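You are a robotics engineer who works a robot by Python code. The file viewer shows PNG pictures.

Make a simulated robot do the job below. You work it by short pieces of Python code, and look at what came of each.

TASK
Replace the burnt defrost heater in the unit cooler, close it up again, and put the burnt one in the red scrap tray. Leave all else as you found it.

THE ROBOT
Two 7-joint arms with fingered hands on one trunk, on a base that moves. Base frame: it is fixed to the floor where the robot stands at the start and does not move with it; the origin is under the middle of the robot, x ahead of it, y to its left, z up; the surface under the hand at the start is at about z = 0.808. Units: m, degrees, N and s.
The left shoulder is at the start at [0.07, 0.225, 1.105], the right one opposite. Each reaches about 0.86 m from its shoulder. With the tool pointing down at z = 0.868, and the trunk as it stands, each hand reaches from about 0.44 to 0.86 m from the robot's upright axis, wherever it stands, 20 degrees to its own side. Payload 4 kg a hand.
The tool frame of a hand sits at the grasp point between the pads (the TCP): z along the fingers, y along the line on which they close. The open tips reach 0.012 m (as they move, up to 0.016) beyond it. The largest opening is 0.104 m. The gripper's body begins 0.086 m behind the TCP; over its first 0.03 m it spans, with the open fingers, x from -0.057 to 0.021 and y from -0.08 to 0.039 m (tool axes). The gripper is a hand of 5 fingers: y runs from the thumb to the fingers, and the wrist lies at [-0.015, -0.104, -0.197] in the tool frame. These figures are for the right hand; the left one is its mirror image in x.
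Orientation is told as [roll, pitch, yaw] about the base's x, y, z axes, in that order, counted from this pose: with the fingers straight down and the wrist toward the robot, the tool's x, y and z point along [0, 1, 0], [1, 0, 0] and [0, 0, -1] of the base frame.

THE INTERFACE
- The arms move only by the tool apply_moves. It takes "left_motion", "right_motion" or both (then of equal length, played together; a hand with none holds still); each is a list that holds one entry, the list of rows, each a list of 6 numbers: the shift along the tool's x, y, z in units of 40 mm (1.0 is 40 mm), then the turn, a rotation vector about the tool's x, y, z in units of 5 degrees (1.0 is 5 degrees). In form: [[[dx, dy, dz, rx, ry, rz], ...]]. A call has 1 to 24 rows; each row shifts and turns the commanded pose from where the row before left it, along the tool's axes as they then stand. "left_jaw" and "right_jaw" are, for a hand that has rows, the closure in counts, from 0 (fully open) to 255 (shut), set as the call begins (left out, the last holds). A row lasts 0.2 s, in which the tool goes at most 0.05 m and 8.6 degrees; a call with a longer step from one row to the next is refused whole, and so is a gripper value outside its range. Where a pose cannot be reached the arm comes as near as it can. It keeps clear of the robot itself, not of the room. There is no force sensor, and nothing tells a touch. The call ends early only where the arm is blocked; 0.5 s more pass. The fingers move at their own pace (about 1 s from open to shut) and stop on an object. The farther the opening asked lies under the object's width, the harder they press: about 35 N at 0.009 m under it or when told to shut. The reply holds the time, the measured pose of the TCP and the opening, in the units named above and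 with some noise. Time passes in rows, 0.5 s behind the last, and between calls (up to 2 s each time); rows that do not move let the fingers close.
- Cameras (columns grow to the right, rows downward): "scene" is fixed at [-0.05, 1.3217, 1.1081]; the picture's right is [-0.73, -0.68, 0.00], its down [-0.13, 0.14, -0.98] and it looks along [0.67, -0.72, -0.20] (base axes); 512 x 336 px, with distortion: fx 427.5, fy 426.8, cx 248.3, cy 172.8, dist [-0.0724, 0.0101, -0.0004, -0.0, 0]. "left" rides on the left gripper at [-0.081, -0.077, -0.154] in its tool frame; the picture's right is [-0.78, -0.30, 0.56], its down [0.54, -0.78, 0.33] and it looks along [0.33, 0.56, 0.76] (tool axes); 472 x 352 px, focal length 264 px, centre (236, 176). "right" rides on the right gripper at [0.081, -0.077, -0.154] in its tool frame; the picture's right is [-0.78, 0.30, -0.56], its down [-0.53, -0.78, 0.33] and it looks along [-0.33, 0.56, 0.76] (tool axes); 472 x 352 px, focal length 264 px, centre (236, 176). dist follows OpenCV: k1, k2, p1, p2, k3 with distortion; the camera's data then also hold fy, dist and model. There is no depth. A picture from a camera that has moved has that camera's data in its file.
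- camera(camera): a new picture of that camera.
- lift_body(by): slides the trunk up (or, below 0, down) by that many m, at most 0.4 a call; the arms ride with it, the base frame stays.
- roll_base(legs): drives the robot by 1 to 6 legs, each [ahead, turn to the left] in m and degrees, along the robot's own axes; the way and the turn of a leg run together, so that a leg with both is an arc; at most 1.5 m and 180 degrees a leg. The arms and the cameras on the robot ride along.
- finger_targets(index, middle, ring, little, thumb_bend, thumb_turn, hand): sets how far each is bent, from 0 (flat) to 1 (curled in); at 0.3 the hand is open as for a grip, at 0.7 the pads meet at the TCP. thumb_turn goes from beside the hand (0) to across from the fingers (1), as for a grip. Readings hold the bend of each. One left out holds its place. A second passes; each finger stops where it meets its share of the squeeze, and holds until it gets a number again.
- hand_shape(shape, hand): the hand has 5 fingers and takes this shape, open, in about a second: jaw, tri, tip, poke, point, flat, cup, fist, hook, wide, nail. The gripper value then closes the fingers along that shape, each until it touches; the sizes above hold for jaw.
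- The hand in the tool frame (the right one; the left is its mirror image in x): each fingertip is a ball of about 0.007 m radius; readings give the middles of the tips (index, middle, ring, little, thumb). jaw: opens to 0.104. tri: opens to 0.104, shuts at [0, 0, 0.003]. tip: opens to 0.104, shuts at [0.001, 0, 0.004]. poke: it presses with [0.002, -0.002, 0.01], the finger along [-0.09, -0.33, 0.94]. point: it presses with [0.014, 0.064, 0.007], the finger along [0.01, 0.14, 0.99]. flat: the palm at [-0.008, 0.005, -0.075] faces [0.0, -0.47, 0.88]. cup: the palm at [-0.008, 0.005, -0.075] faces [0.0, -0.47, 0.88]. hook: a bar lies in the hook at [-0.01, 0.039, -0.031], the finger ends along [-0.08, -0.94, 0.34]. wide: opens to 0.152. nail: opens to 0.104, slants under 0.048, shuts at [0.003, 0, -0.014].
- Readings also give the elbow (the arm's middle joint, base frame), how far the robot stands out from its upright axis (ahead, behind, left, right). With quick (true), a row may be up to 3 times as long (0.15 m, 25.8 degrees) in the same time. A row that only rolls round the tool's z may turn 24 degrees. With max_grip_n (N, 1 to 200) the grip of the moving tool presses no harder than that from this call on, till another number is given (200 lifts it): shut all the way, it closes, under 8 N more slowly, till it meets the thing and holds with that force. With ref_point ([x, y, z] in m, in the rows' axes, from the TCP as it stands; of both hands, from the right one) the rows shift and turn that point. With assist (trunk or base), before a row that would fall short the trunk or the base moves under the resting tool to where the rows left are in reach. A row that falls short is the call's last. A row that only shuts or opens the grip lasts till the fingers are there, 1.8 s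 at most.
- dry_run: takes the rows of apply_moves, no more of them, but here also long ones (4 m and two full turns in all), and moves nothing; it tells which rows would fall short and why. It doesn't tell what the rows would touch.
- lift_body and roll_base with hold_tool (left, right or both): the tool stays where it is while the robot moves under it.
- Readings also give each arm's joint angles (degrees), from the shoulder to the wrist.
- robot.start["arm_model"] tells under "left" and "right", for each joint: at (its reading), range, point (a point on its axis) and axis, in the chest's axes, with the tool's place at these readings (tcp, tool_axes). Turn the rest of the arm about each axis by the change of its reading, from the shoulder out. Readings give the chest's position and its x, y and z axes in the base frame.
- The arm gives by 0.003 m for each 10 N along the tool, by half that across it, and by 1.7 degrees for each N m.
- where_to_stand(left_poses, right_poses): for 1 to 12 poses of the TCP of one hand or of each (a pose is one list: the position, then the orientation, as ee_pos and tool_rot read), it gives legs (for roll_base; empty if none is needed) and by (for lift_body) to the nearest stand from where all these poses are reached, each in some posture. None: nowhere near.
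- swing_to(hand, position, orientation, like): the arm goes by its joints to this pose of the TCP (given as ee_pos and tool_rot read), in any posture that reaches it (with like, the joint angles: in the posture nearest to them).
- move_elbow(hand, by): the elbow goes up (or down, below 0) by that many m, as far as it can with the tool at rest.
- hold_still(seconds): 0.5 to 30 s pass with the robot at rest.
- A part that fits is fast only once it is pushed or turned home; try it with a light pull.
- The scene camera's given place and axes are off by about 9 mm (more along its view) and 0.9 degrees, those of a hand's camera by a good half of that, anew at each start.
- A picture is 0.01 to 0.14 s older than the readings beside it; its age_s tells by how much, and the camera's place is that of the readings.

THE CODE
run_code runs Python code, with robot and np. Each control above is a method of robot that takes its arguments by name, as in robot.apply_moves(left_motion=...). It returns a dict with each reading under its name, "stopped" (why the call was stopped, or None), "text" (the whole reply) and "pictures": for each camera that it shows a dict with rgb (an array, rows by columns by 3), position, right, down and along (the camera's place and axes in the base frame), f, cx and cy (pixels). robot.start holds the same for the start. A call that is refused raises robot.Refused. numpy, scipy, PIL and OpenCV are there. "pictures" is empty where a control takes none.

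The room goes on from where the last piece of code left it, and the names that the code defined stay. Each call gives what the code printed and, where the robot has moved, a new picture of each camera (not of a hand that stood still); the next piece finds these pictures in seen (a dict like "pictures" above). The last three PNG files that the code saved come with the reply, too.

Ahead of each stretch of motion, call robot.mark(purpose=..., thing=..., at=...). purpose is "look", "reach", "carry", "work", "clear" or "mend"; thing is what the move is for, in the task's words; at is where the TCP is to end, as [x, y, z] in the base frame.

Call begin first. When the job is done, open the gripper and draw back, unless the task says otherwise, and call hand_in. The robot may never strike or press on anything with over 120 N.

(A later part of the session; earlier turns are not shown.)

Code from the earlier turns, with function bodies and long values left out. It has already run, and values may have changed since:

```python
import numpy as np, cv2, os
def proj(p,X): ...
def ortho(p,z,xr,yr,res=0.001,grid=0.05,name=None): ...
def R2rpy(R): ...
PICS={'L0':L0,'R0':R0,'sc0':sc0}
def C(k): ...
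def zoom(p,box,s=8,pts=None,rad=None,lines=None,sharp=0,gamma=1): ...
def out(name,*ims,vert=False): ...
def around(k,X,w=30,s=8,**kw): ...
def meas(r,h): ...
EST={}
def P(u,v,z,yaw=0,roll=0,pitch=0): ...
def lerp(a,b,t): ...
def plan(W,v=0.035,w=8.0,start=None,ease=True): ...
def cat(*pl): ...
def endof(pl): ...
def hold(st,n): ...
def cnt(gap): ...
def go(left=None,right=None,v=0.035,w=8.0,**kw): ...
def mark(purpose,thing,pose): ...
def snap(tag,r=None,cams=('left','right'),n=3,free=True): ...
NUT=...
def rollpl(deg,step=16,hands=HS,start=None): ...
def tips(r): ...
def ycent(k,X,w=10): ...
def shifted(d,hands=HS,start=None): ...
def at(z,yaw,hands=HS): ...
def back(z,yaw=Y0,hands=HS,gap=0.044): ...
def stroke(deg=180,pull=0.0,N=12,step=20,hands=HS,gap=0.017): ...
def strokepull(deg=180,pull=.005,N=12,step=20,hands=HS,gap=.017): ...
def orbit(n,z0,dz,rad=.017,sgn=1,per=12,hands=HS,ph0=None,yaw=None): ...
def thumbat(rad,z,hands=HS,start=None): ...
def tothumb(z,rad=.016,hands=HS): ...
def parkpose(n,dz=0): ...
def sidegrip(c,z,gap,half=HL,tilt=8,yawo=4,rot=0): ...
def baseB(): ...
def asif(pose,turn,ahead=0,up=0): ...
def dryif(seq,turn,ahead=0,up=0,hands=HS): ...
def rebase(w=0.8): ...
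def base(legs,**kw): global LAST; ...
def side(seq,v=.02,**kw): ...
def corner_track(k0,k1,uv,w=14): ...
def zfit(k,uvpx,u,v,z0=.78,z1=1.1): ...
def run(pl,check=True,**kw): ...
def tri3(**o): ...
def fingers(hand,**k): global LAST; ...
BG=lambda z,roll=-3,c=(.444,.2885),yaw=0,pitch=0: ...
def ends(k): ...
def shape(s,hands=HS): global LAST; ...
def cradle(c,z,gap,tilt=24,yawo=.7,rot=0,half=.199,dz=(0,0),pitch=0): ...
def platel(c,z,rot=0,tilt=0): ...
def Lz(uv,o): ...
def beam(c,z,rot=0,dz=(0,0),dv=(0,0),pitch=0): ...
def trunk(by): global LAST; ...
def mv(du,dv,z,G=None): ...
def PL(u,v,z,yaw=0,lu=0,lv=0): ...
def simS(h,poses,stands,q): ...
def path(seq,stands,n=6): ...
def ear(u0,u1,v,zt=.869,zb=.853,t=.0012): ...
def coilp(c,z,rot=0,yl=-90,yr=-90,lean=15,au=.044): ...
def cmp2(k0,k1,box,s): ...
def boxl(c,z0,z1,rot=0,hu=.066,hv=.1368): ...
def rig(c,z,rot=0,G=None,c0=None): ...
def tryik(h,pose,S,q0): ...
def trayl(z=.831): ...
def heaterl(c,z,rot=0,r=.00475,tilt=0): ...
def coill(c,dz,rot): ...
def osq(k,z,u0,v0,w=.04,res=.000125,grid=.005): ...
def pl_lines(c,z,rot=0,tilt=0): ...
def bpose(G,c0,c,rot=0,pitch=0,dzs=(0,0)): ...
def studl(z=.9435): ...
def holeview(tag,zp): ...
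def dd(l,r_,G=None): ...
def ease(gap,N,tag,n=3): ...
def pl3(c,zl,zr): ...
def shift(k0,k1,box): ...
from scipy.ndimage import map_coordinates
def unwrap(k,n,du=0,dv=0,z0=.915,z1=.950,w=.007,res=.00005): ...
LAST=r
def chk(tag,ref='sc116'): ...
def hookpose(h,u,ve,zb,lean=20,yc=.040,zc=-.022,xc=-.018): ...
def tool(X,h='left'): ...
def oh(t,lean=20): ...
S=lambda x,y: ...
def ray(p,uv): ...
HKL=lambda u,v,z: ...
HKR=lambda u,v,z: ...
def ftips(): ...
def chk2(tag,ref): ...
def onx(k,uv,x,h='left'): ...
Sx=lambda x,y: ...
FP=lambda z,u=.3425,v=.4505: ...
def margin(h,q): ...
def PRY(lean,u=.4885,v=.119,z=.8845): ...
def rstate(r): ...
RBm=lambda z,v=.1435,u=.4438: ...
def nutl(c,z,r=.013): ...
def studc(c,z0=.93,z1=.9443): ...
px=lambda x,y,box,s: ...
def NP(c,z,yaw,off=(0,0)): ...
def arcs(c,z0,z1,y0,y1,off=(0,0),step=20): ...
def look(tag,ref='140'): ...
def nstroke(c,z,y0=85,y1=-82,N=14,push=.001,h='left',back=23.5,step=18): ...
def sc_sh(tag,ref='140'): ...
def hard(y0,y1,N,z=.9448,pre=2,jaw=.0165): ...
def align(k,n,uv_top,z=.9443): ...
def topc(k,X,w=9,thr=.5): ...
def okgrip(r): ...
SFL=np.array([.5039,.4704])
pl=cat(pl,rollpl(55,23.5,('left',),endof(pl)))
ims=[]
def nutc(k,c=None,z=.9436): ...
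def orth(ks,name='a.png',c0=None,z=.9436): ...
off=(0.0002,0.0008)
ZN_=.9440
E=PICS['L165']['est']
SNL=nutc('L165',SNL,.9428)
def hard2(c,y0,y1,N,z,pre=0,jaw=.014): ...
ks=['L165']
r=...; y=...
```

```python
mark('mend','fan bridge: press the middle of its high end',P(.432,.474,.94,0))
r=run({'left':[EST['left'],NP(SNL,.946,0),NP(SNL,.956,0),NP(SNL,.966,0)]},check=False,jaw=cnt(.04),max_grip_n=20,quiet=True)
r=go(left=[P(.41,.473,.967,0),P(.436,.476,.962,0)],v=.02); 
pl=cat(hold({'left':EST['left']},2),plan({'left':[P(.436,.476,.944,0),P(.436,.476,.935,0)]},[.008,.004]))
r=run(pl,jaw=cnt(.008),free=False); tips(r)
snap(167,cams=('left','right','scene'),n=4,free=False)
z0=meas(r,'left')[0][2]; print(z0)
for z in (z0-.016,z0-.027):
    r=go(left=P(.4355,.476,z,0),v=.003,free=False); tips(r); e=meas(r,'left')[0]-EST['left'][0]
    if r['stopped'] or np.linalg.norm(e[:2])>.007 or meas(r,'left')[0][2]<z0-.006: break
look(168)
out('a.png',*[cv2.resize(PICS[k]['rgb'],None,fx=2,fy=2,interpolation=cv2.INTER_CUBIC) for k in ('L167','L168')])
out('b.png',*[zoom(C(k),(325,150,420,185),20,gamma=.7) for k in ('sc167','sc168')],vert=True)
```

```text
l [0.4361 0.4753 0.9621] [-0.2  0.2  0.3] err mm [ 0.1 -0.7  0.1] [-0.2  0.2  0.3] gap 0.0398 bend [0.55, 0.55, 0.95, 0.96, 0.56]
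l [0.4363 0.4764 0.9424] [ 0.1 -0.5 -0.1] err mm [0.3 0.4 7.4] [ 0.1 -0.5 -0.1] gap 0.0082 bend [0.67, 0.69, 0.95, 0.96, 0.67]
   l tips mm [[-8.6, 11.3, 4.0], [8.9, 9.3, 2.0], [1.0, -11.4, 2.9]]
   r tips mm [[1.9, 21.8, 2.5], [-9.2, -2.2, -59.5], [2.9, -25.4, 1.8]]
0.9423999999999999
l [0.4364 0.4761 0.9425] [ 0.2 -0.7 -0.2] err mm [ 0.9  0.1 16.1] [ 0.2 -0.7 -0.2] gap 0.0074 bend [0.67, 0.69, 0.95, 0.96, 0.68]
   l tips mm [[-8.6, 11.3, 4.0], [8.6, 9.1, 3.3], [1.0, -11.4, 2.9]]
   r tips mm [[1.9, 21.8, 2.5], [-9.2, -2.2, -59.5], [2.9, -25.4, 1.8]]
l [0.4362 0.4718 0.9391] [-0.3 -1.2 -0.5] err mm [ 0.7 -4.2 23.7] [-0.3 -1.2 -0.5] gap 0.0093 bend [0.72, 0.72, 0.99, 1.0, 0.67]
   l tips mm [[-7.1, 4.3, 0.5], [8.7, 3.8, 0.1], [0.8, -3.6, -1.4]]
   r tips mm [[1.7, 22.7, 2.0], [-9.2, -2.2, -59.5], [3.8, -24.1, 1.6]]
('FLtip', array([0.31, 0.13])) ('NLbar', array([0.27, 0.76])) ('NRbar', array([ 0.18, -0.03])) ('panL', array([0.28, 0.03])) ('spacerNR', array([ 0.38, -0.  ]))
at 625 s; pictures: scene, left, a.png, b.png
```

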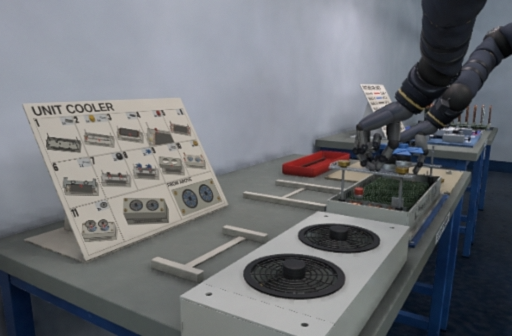

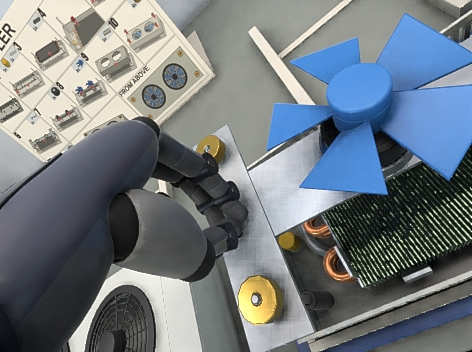

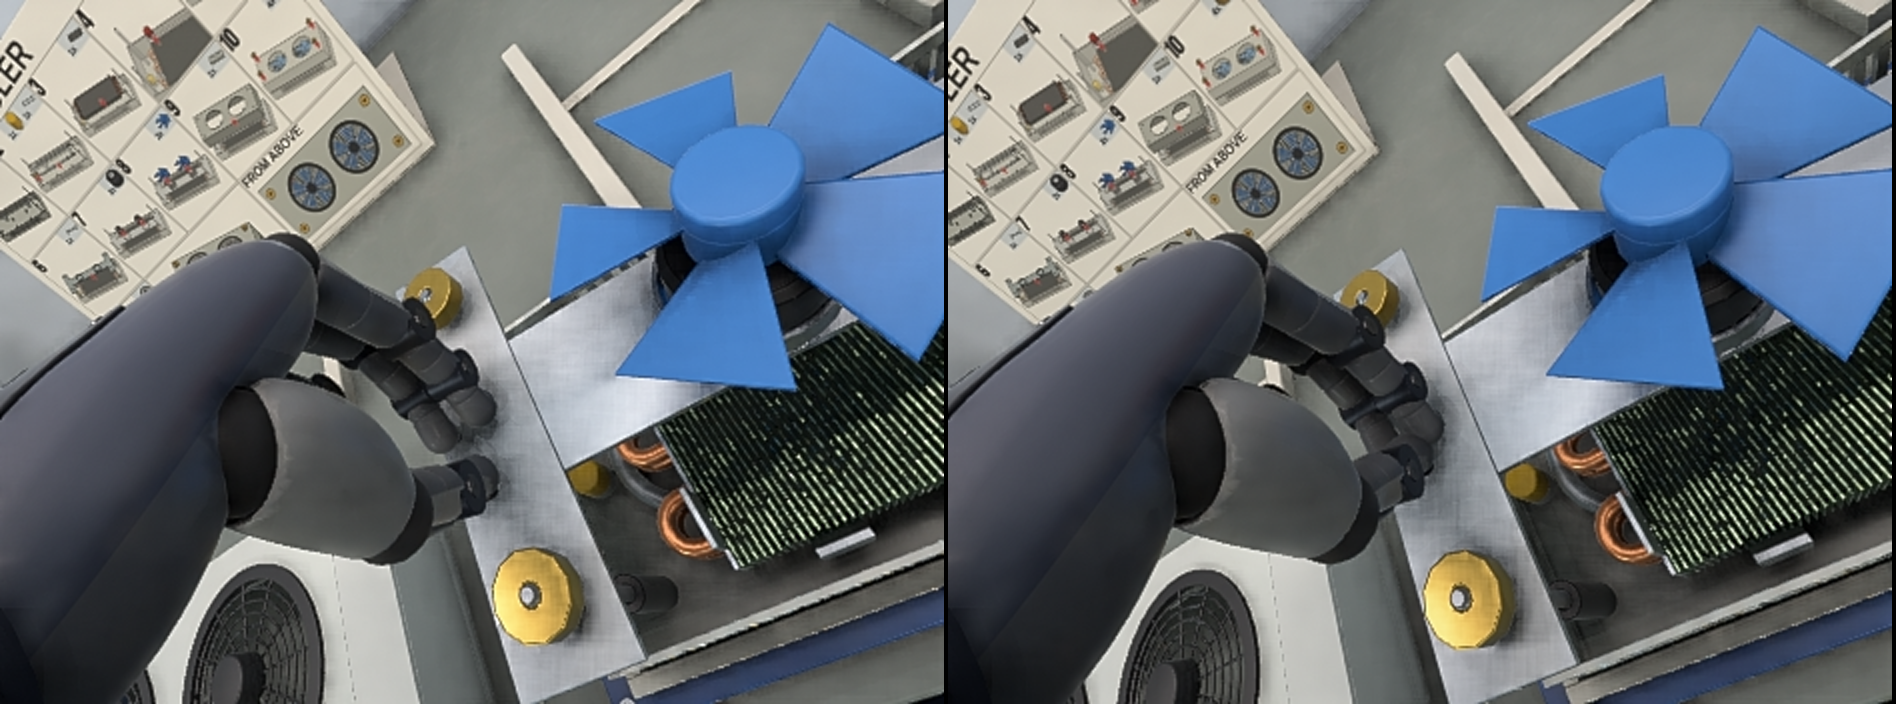

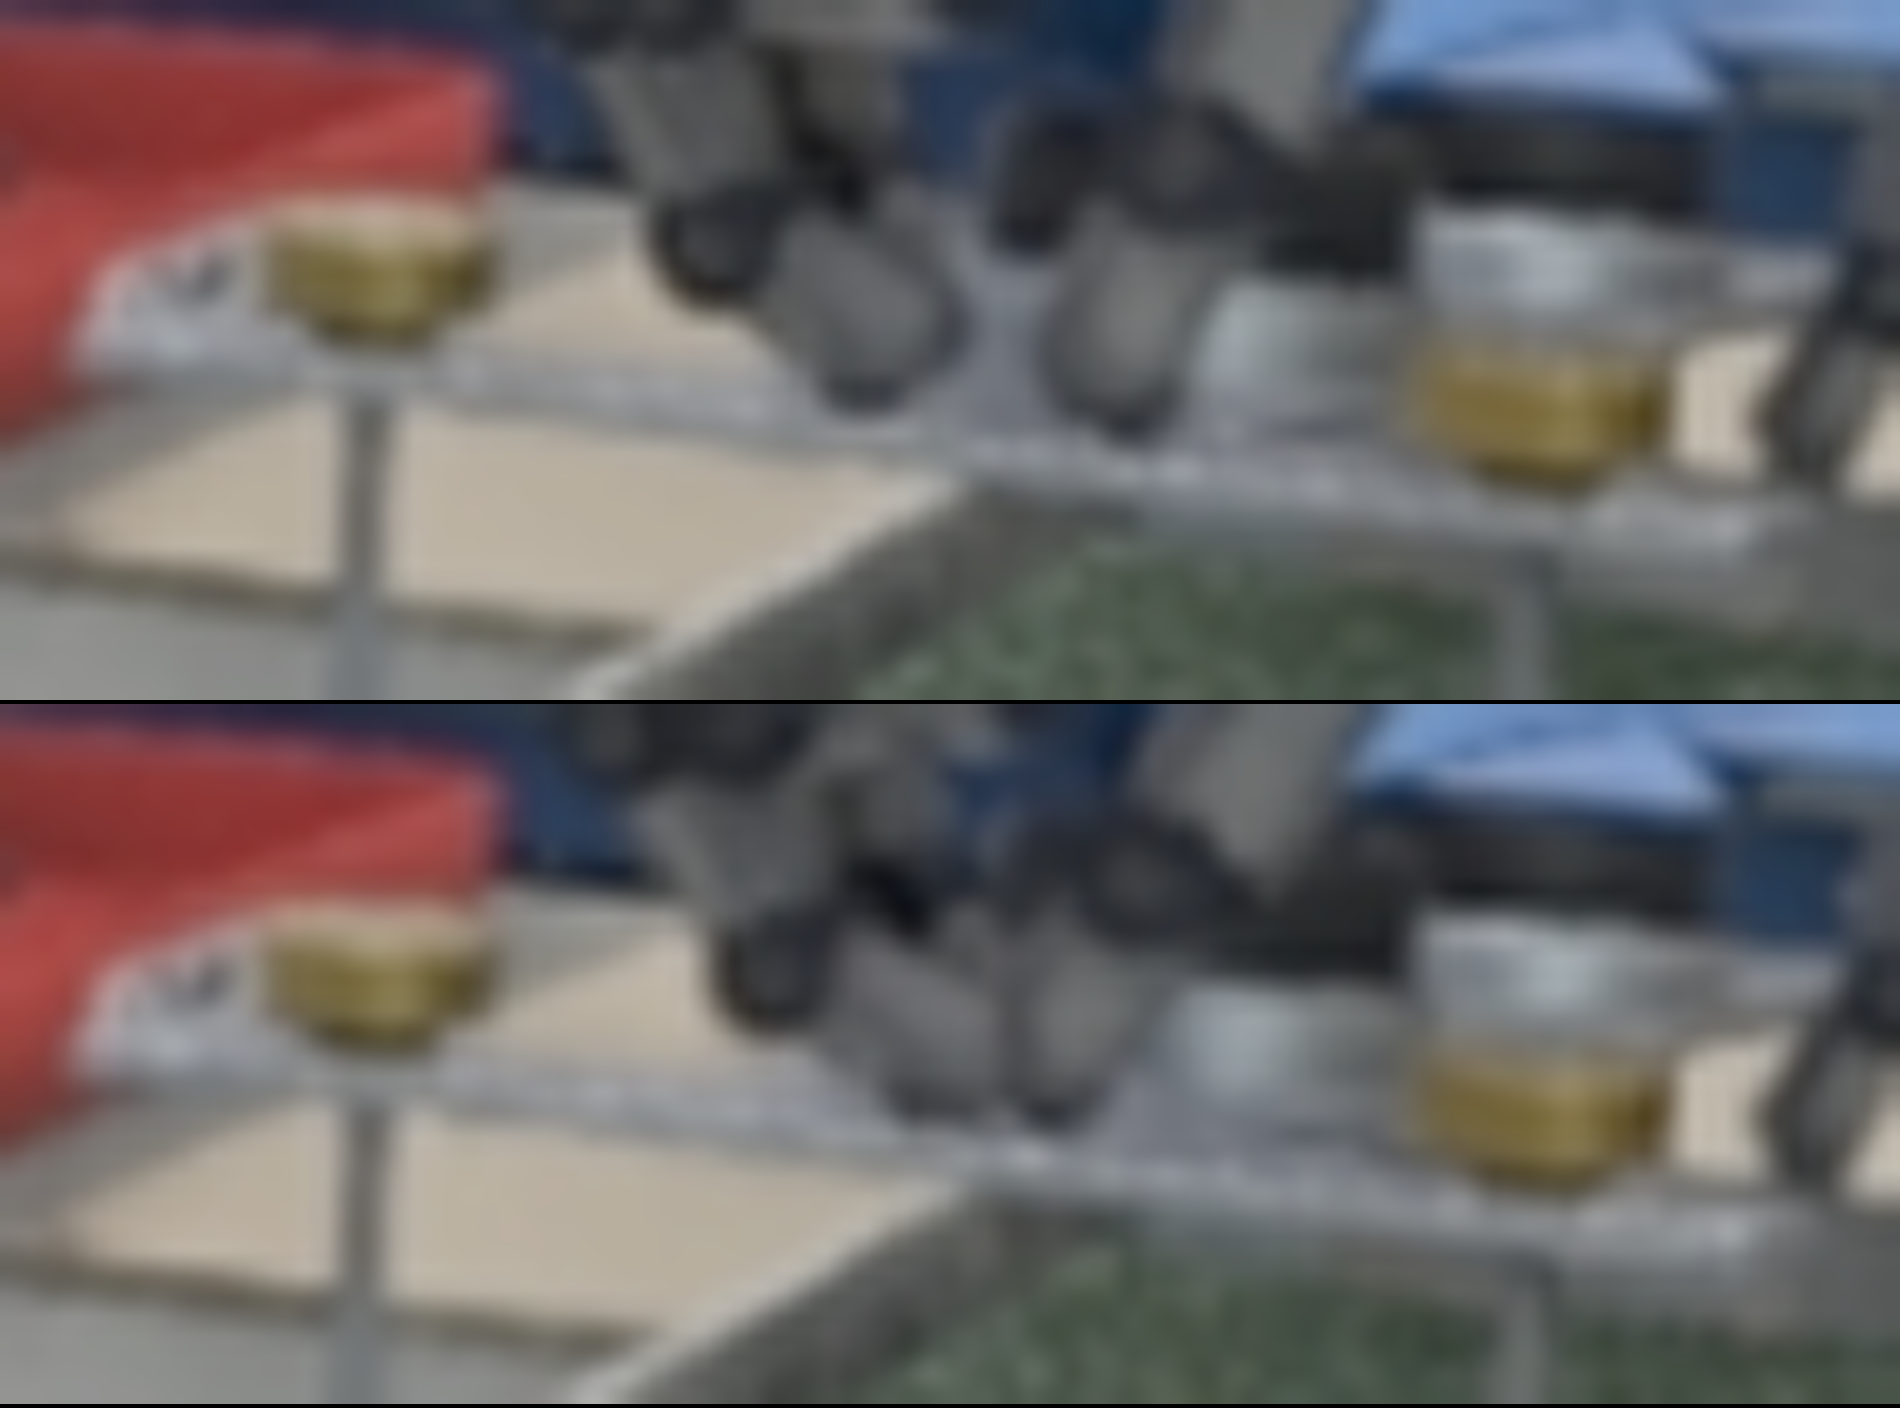

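```python
r=go(left=P(.4355,.474,.9113,0),v=.002,free=False); tips(r)
mark('mend','far left thumb nut: try whether it goes on',NP(SFL,.945,20))
r=go(left=[P(.436,.473,.945,0),P(.44,.473,.962,3)],v=.012,free=False,quiet=True) if False else go(left=[P(.436,.473,.945,0),P(.44,.473,.964,3)],v=.012,free=False)
r=go(left=[P(.48,.472,.968,28),NP(SFL,.962,45),NP(SFL,.9452,45,off)],v=[.02,.02,.01],jaw=cnt(.038),free=False)
snap(169,cams=('left',),n=5,free=False); E=PICS['L169']['est']; SFL=nutc('L169',SFL); print(SFL,E[0]); EST['left']=E
ks=['L157','L169']; y=45
for i in range(3):
    r=hard2(SFL,y,y-16,30,.9452,pre=3 if i==0 else 0); y-=16; k='170_%d'%i; snap(k,cams=('left',),n=5,free=False); ks.append('L'+k)
    if not okgrip(r): break
orth(ks,c0=SFL)
```

```text
l [0.4358 0.4718 0.9386] [-0.3 -1.4 -0.1] err mm [ 0.3 -2.2 27.3] [-0.3 -1.4 -0.1] gap 0.0107 bend [0.72, 0.72, 1.0, 1.0, 0.66]
   l tips mm [[-7.1, 4.3, 0.5], [8.7, 3.8, 0.1], [0.8, -3.6, -1.4]]
   r tips mm [[1.7, 22.7, 2.0], [-9.2, -2.2, -59.5], [3.8, -24.1, 1.6]]
l [0.4406 0.4739 0.9637] [0.  0.1 2.8] err mm [ 0.6  0.9 -0.3] [-0.   0.1 -0.2] gap 0.0093 bend [0.67, 0.67, 0.95, 0.96, 0.66]
l [0.5022 0.4701 0.9442] [-0.1  0.  45.1] err mm [-1.3  0.4 -1. ] [-0.1 -0.1  0.1] gap 0.0382 bend [0.56, 0.55, 0.95, 0.96, 0.55]
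[0.5034 0.4701] [0.5026 0.4702 0.9444]
l [0.5013 0.4706 0.9457] [ 0.3  0.  29.2] err mm [-1.5  1.   0.5] [0.3 0.1 0.2] gap 0.0177 bend [0.64, 0.65, 1.0, 1.0, 0.63]
[[-9.4, 15.5, 3.0], [9.5, 14.4, 3.5], [-4.2, -15.9, 1.8]]
l [0.503  0.4725 0.9443] [ 0.3 -0.2 13.3] err mm [ 0.4  2.7 -0.9] [ 0.3 -0.1  0.3] gap 0.0182 bend [0.63, 0.67, 1.0, 1.0, 0.63]
[[-8.9, 17.1, 4.4], [10.3, 12.5, 1.9], [1.8, -15.3, 2.1]]
l [0.5026 0.4758 0.9459] [ 0.4 -0.3 -2.3] err mm [0.1 5.9 0.7] [ 0.4 -0.3  0.7] gap 0.0185 bend [0.62, 0.67, 1.0, 1.0, 0.63]
[[-8.9, 17.1, 4.4], [9.0, 12.3, 2.2], [-0.5, -16.0, 1.7]]
at 635 s; pictures: scene, left, a.png
```

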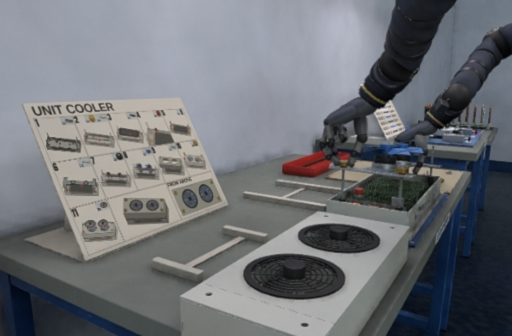

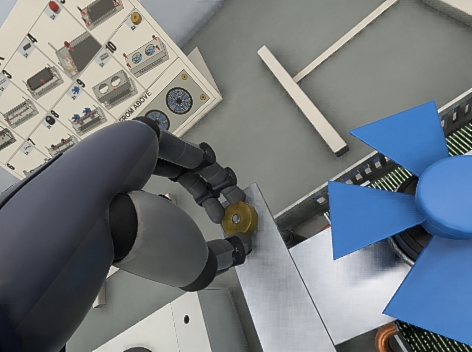

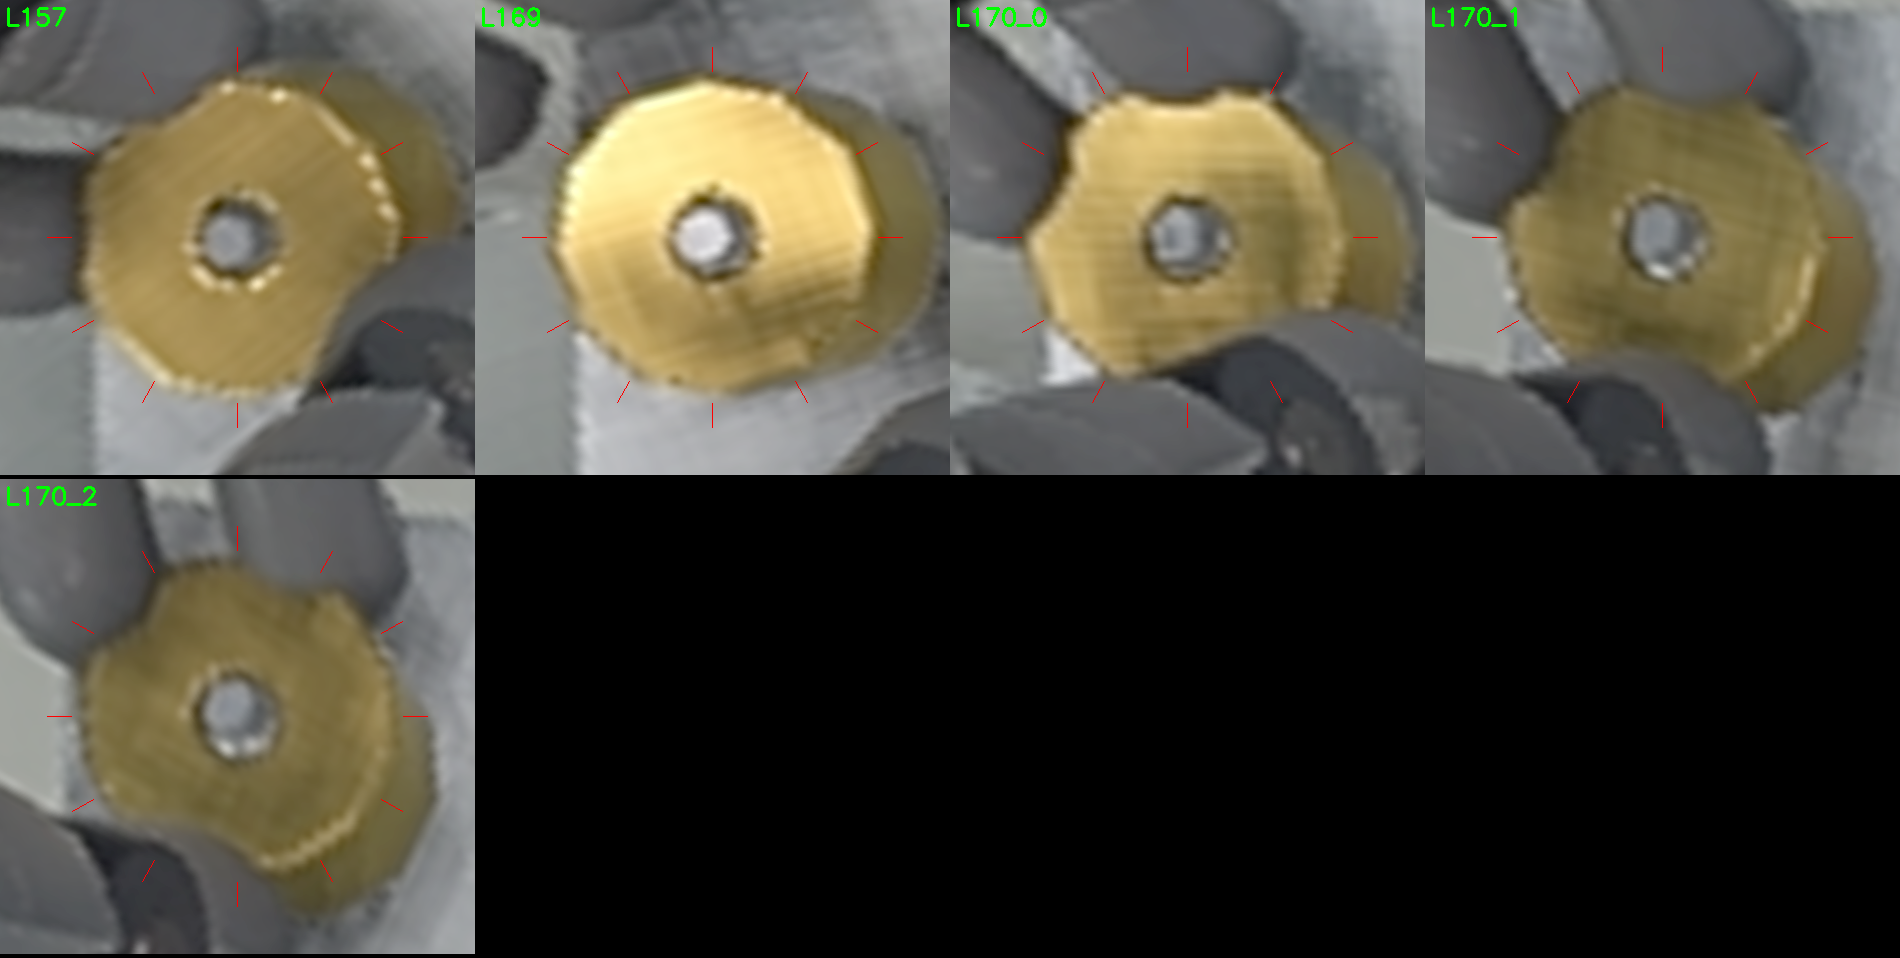

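```python
r=run({'left':[EST['left']]*2},check=False,jaw=cnt(.042),max_grip_n=20,free=False); tips(r)
snap(171,cams=('left','right','scene'),n=6,free=False)
orth([('L169',SFL),('L170_2',SFL),('L171',SFL)])
orth([('L165',SNL),('L166_2',SNL),('L167',SNL),('L168',SNL)],'b.png',z=.9428)
out('c.png',*[unwrap(k,'NR',z0=.886,z1=.948,res=.00005) for k in ('R148','R168','R171')])
```

```text
l [0.5042 0.4696 0.9441] [ 0.4 -0.2 -3. ] err mm [ 1.6 -0.4 -1.1] [ 0.4 -0.2  0. ] gap 0.043 bend [0.54, 0.54, 0.96, 0.96, 0.53]
   l tips mm [[-8.3, 27.3, 3.9], [8.9, 28.2, 4.2], [1.0, -29.4, 3.0]]
   r tips mm [[2.2, 22.0, 1.8], [-9.2, -2.2, -59.5], [3.8, -24.1, 1.6]]
at 636 s; pictures: scene, left, a.png, b.png, c.png
```

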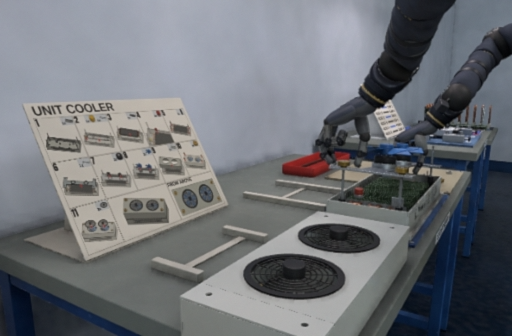

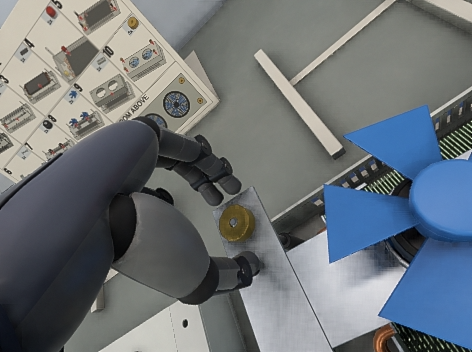

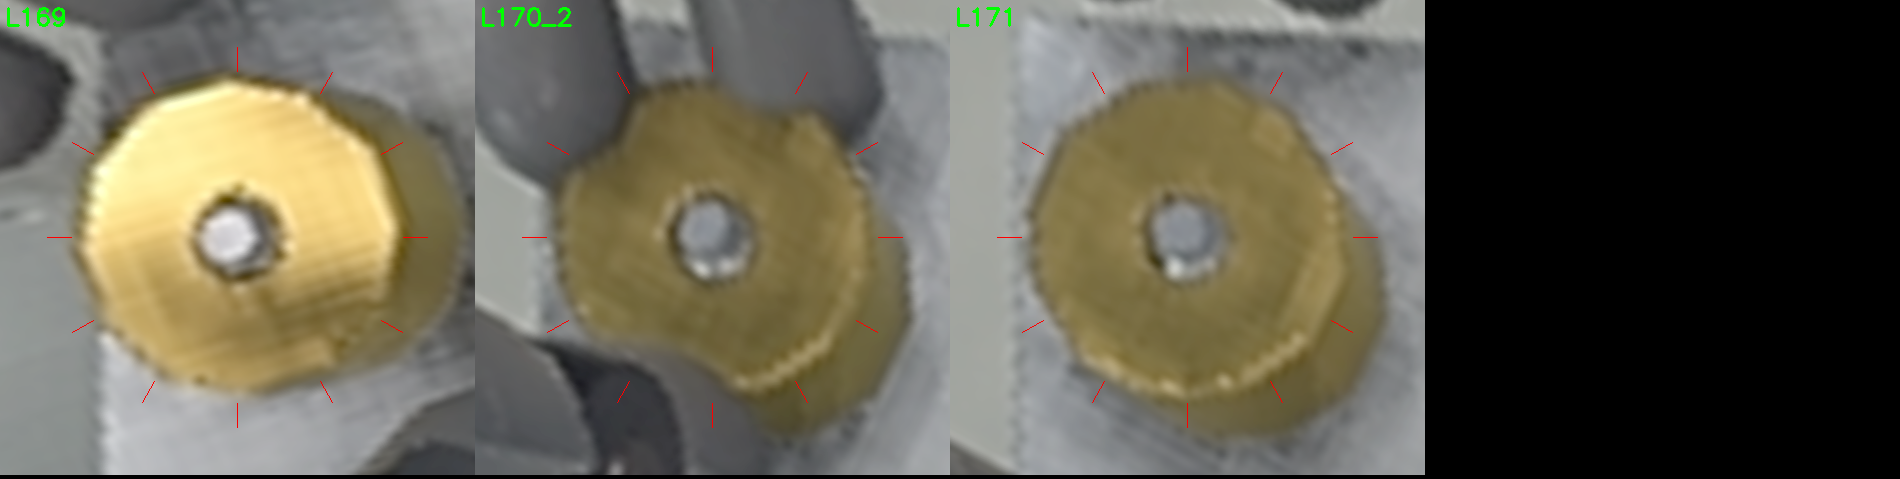

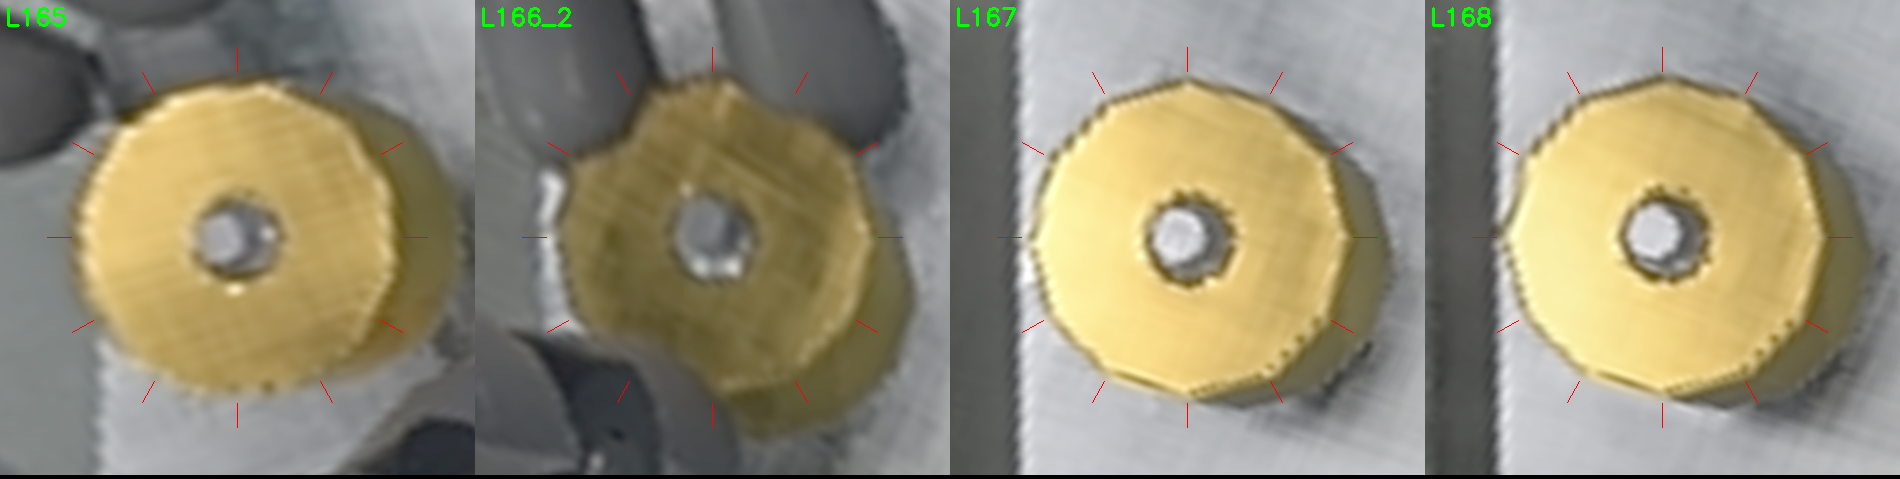

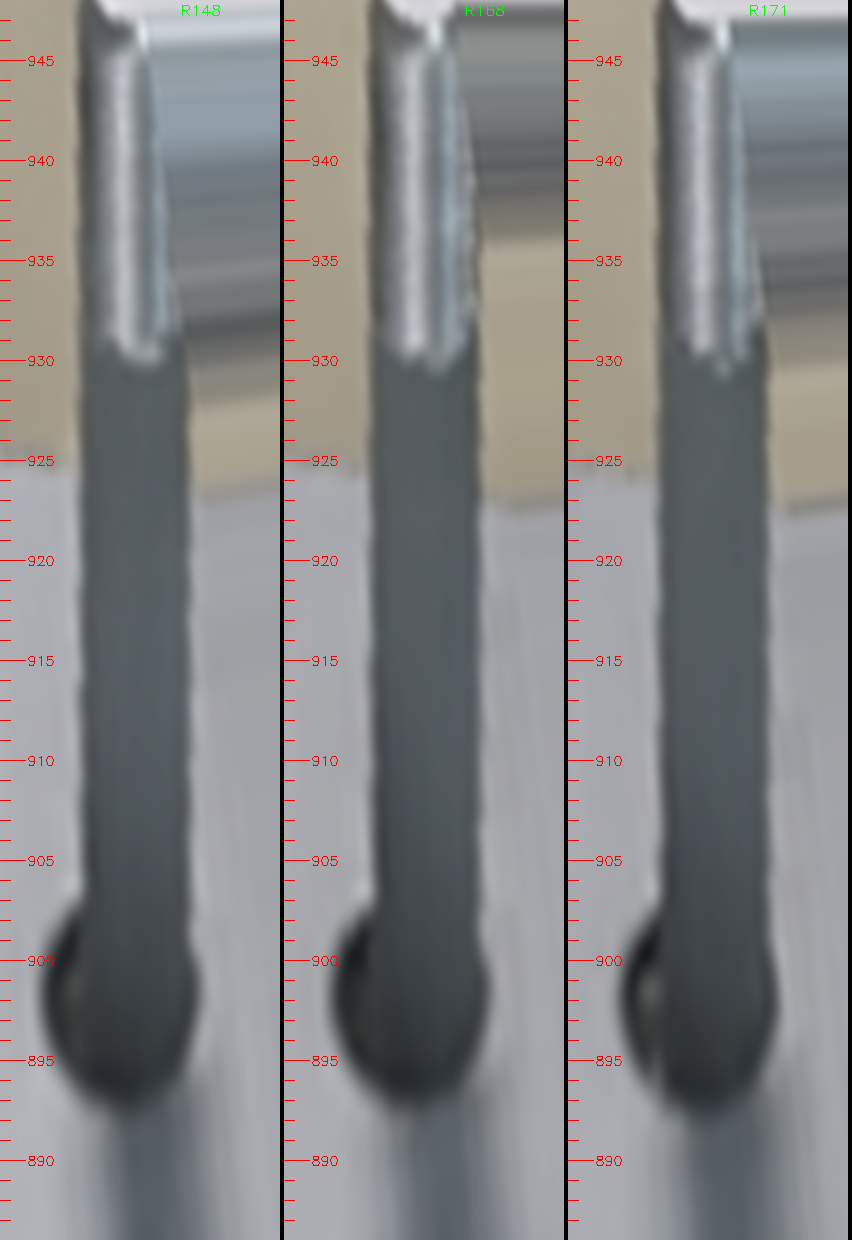

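```python
CEN={'FL':SFL,'NL':SNL}; ZG={'FL':.9452,'NL':.9440}; ZT_={'FL':.9436,'NL':.9428}; VIS=[]
def visit(n,tag,y0=45,y1=-3,N=30,far=True):
    c=CEN[n]; z=ZG[n]; cur=EST['left']
    mark('mend','%s thumb nut: finger-tight on the fan bridge'%{'FL':'far left','NL':'near left'}[n],NP(c,z,y1))
    if far:
        up=(np.r_[cur[0][:2],.964],cur[1])
        r=go(left=[up,(np.r_[(c+cur[0][:2])/2,.969],lerp(cur,NP(c,z,y0),.6)[1]),NP(c,.963,y0,off),NP(c,z,y0,off)],v=[.015,.03,.03,.012],w=8.4,jaw=cnt(.038),check=False,quiet=True,free=False)
    else:
        r=run({'left':arcs(c,z,z,R2rpy(cur[1])[2],y0,off,step=8.4)},check=False,quiet=True,free=False)
    snap(tag+'a',cams=('left',),n=5,free=False); E=PICS['L'+tag+'a']['est']; c=CEN[n]=nutc('L'+tag+'a',c,ZT_[n]); EST['left']=E
    r=hard2(c,y0,y1,N,z,pre=3)
    snap(tag+'b',cams=('left',),n=4,free=False)
    r=run({'left':[EST['left']]*2},check=False,jaw=cnt(.042),free=False,quiet=True)
    snap(tag+'c',cams=('left',),n=5,free=False); VIS.append((n,tag))
    return [('L'+tag+s,c) for s in 'ac']
EST['left']=PICS['L171']['est']
k1=visit('NL','172'); k2=visit('FL','173')
orth(k1,'a.png',z=.9428); orth(k2,'b.png')
```

```text
l [0.3816 0.4731 0.9425] [-0.   0.4 -2.1] err mm [-1.4  3.5 -1.5] [0.  0.4 0.9] gap 0.0197 bend [0.62, 0.67, 1.0, 1.0, 0.63]
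[[-8.8, 18.7, 3.9], [10.1, 12.9, 1.9], [-6.5, -13.3, 1.8]]
l [0.5032 0.47   0.9451] [ 0.1  0.2 -2.6] err mm [ 1.1  0.5 -0.1] [0.1 0.2 0.4] gap 0.0184 bend [0.63, 0.65, 1.0, 1.0, 0.64]
[[-7.4, 14.9, 3.2], [8.8, 15.0, 2.2], [-5.9, -15.2, 2.1]]
at 650 s; pictures: scene, a.png, b.png
```

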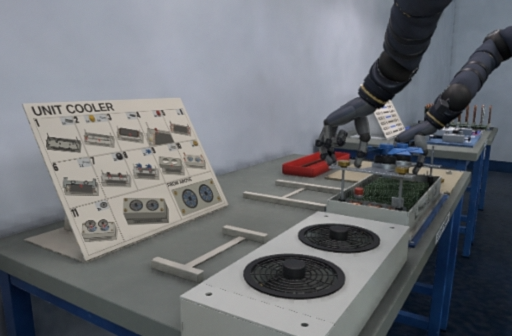

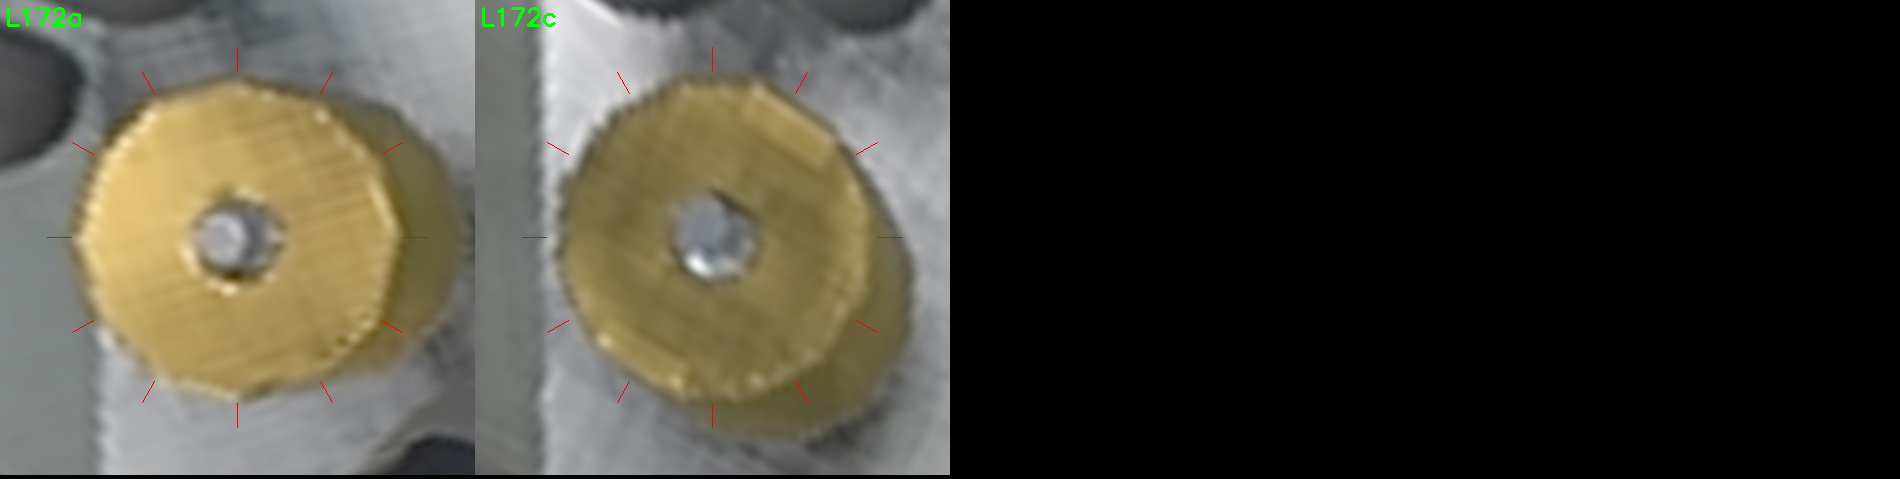

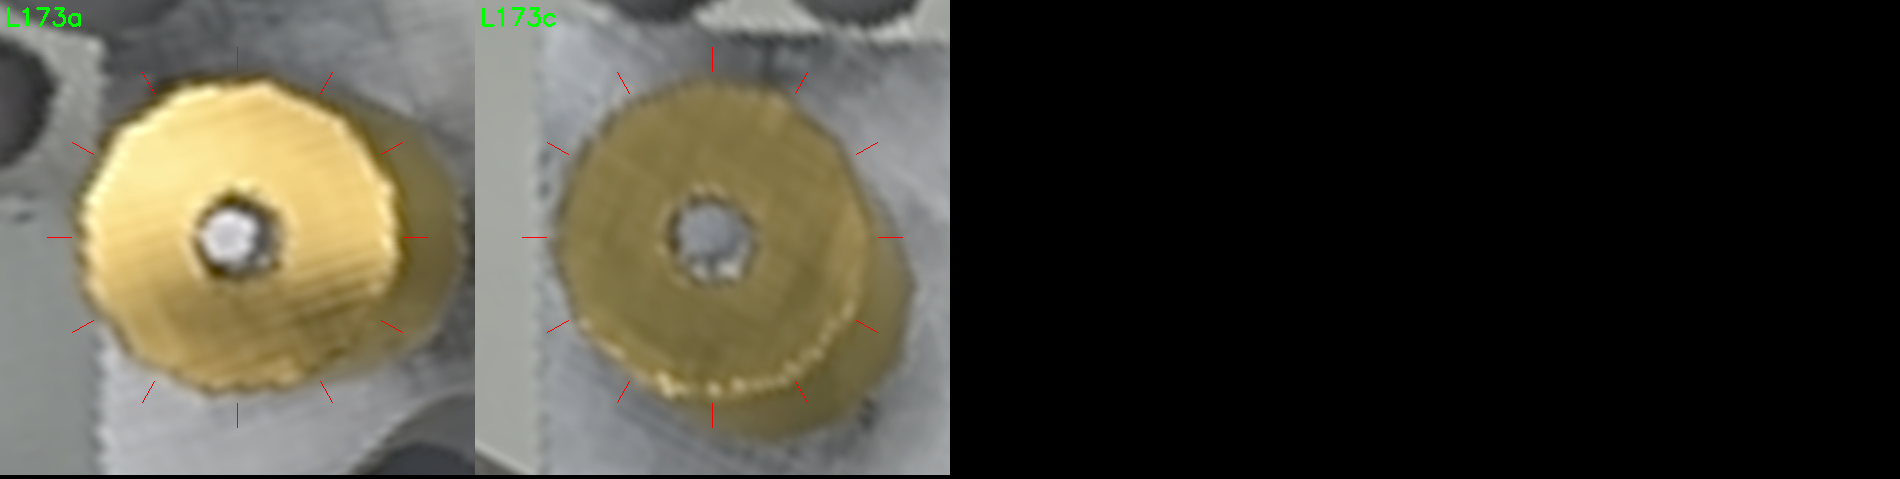

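```python
from scipy.optimize import least_squares
def phase(k,c,z,dbg=False):
    p=C(k); c=nutc(k,c,z); img=p['rgb'].astype(float); cam=p['position']; d=cam[:2]-c; b0=np.arctan2(d[1],d[0])
    A=[];Rr=[];G=[]
    for g,(zz,angs) in enumerate(((z,b0+np.pi+np.radians(np.arange(-84,85,2))),(z-.0078,b0+np.radians(np.arange(-66,67,2))))):
        rr=np.arange(.0100,.0162,.00005)
        for a in angs:
            X=np.c_[c[0]+rr*np.cos(a),c[1]+rr*np.sin(a),np.full(len(rr),zz)]; uv=proj(p,X)
            s=np.stack([map_coordinates(img[...,j],[uv[:,1],uv[:,0]],order=1) for j in range(3)],-1)
            y=(s[:,0]+s[:,1])/2-s[:,2]; yi,yo=y[8:24].mean(),y[-20:].mean()
            if yi-yo<18: continue
            w=np.clip((y-yo)/(yi-yo),0,1); A.append(a); Rr.append(rr[0]+w.sum()*.00005); G.append(g)
    A,Rr,G=map(np.array,(A,Rr,G)); cols=[np.cos(12*A),np.sin(12*A)]
    for g in (0,1): cols+=[(G==g)*f for f in (1+0*A,np.cos(A),np.sin(A),np.cos(2*A),np.sin(2*A))]
    M=np.array(cols).T; x=np.linalg.lstsq(M,Rr,rcond=None)[0]
    return round((-np.degrees(np.arctan2(x[1],x[0]))/12)%30,1),round(np.hypot(x[0],x[1])*1000,3)
for k,n in (('L143','FL'),('L148','FL'),('L149','FL'),('L154','FL'),('L169','FL'),('L171','FL'),('L173a','FL'),('L173c','FL'),('L165','NL'),('L167','NL'),('L172a','NL'),('L172c','NL')):
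    print(k,n,phase(k,CEN[n],ZT_[n]))
```

```text
L143 FL (np.float64(25.9), np.float64(0.111))
L148 FL (np.float64(24.8), np.float64(0.085))
L149 FL (np.float64(25.7), np.float64(0.101))
L154 FL (np.float64(27.0), np.float64(0.133))
L169 FL (np.float64(24.9), np.float64(0.122))
L171 FL (np.float64(11.9), np.float64(0.116))
L173a FL (np.float64(10.5), np.float64(0.125))
L173c FL (np.float64(25.5), np.float64(0.117))
L165 NL (np.float64(11.1), np.float64(0.099))
L167 NL (np.float64(29.8), np.float64(0.117))
L172a NL (np.float64(0.2), np.float64(0.095))
L172c NL (np.float64(18.3), np.float64(0.123))
at 650 s; pictures: none, as the robot has not moved
```

```python
PH={'FL':25.5,'NL':18.3}; TOT={'FL':30.,'NL':37.}
def step(n,tag,**kw):
    ks=visit(n,tag,**kw); a=phase(ks[0][0],CEN[n],ZT_[n])[0]; b=phase(ks[1][0],CEN[n],ZT_[n])[0]; d=(b-a+3)%30-3; TOT[n]+=d; PH[n]=b
    print('  ==>',n,a,b,'adv',round(d,1),'total',round(TOT[n]),'t',LAST['t']); return d
step('FL','174',far=False)
```

```text
l [0.5036 0.472  0.9428] [ 0.4 -0.2 -2.7] err mm [ 0.5  1.9 -2.4] [ 0.4 -0.2  0.3] gap 0.019 bend [0.64, 0.67, 1.0, 1.0, 0.63]
[[-10.5, 16.2, 2.7], [8.1, 12.1, 1.7], [-4.2, -15.8, 2.4]]
  ==> FL 25.2 10.8 adv 15.6 total 46 t 656.0
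at 656 s; pictures: scene
```

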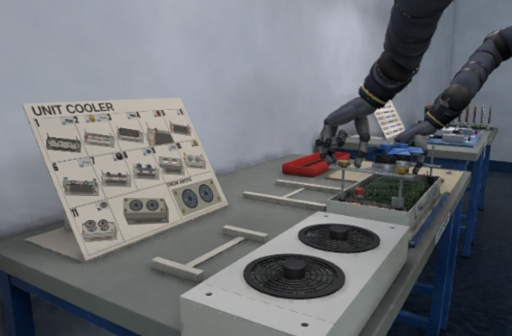

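```python
def stroke2(n,tag,y0=60,ys=(15,-10,-35),N=30,far=False):
    c=CEN[n]; z=ZG[n]; cur=EST['left']
    mark('mend','%s thumb nut: finger-tight on the fan bridge'%{'FL':'far left','NL':'near left'}[n],NP(c,z,ys[-1]))
    if far:
        up=(np.r_[cur[0][:2],.964],cur[1])
        r=go(left=[up,(np.r_[(c+cur[0][:2])/2,.969],lerp(cur,NP(c,z,y0),.6)[1]),NP(c,.963,y0,off),NP(c,z,y0,off)],v=[.015,.03,.03,.012],w=8.4,jaw=cnt(.038),check=False,quiet=True,free=False)
    else:
        pl={'left':[(NP(c,z,y0,off)[0],cur[1])]}; pl=cat(pl,rollpl(y0-R2rpy(cur[1])[2],23.5,('left',),endof(pl))); r=run(pl,check=False,quiet=True,free=False)
    snap(tag+'a',cams=('left',),n=5,free=False); E=PICS['L'+tag+'a']['est']; c=CEN[n]=nutc('L'+tag+'a',c,ZT_[n]); EST['left']=E
    ph=[phase('L'+tag+'a',c,ZT_[n])[0]]; y=y0
    for i,y1 in enumerate(ys):
        r=hard2(c,y,y1,N,z,pre=3 if i==0 else 0); y=y1; k=tag+'b%d'%i; snap(k,cams=('left',),n=4,free=False); ph.append(phase('L'+k,c,ZT_[n])[0])
        e=meas(r,'left')[0]-EST['left'][0]
        if abs(r['left_fingertips'][4][0])>.0075 or np.linalg.norm(e[:2])>.0045 or r['left_fingertips'][4][1]>-.012: break
    r=run({'left':[EST['left']]*2},check=False,jaw=cnt(.042),free=False,quiet=True)
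    snap(tag+'c',cams=('left',),n=5,free=False); ph.append(phase('L'+tag+'c',c,ZT_[n])[0]); print('  ==>',n,'to yaw',y,[float(x) for x in ph],'t',r['t'])
    return ['L'+tag+'a']+['L'+tag+'b%d'%j for j in range(i+1)]+['L'+tag+'c']
ks=stroke2('FL','175',y0=55,ys=(15,-5,-25,-45))
orth(ks,c0=CEN['FL'])
```

```text
l [0.5035 0.4701 0.9437] [ 0.4 -0.1 15.5] err mm [-0.  -0.2 -1.5] [0.4 0.  0.5] gap 0.0192 bend [0.63, 0.66, 1.0, 1.0, 0.62]
[[-8.3, 15.6, 3.9], [9.3, 13.6, 3.3], [-7.3, -14.7, 1.4]]
l [0.5023 0.4679 0.9442] [ 0.4  0.3 -4.4] err mm [-1.1 -2.7 -1. ] [0.4 0.3 0.6] gap 0.0183 bend [0.65, 0.64, 1.0, 1.0, 0.62]
[[-10.1, 14.5, 3.6], [8.6, 16.2, 3.3], [-5.2, -15.0, 2.0]]
l [0.5052 0.4746 0.9439] [  0.4   0.  -24.7] err mm [ 1.7  3.8 -1.3] [ 0.4 -0.2  0.3] gap 0.0165 bend [0.63, 0.68, 1.0, 1.0, 0.63]
[[-9.4, 16.2, 4.0], [9.1, 11.5, 3.1], [5.9, -13.1, 1.1]]
l [0.506  0.4739 0.9451] [  0.3   0.  -44.7] err mm [ 2.5  2.8 -0.1] [ 0.2 -0.2  0.3] gap 0.0166 bend [0.62, 0.67, 1.0, 1.0, 0.64]
[[-9.0, 17.0, 3.1], [8.7, 12.7, 2.9], [0.6, -16.3, 2.7]]
  ==> FL to yaw -45 [10.6, 13.8, 0.8, 29.2, 0.8, 28.0] t 665.3
at 665 s; pictures: scene, left, a.png
```

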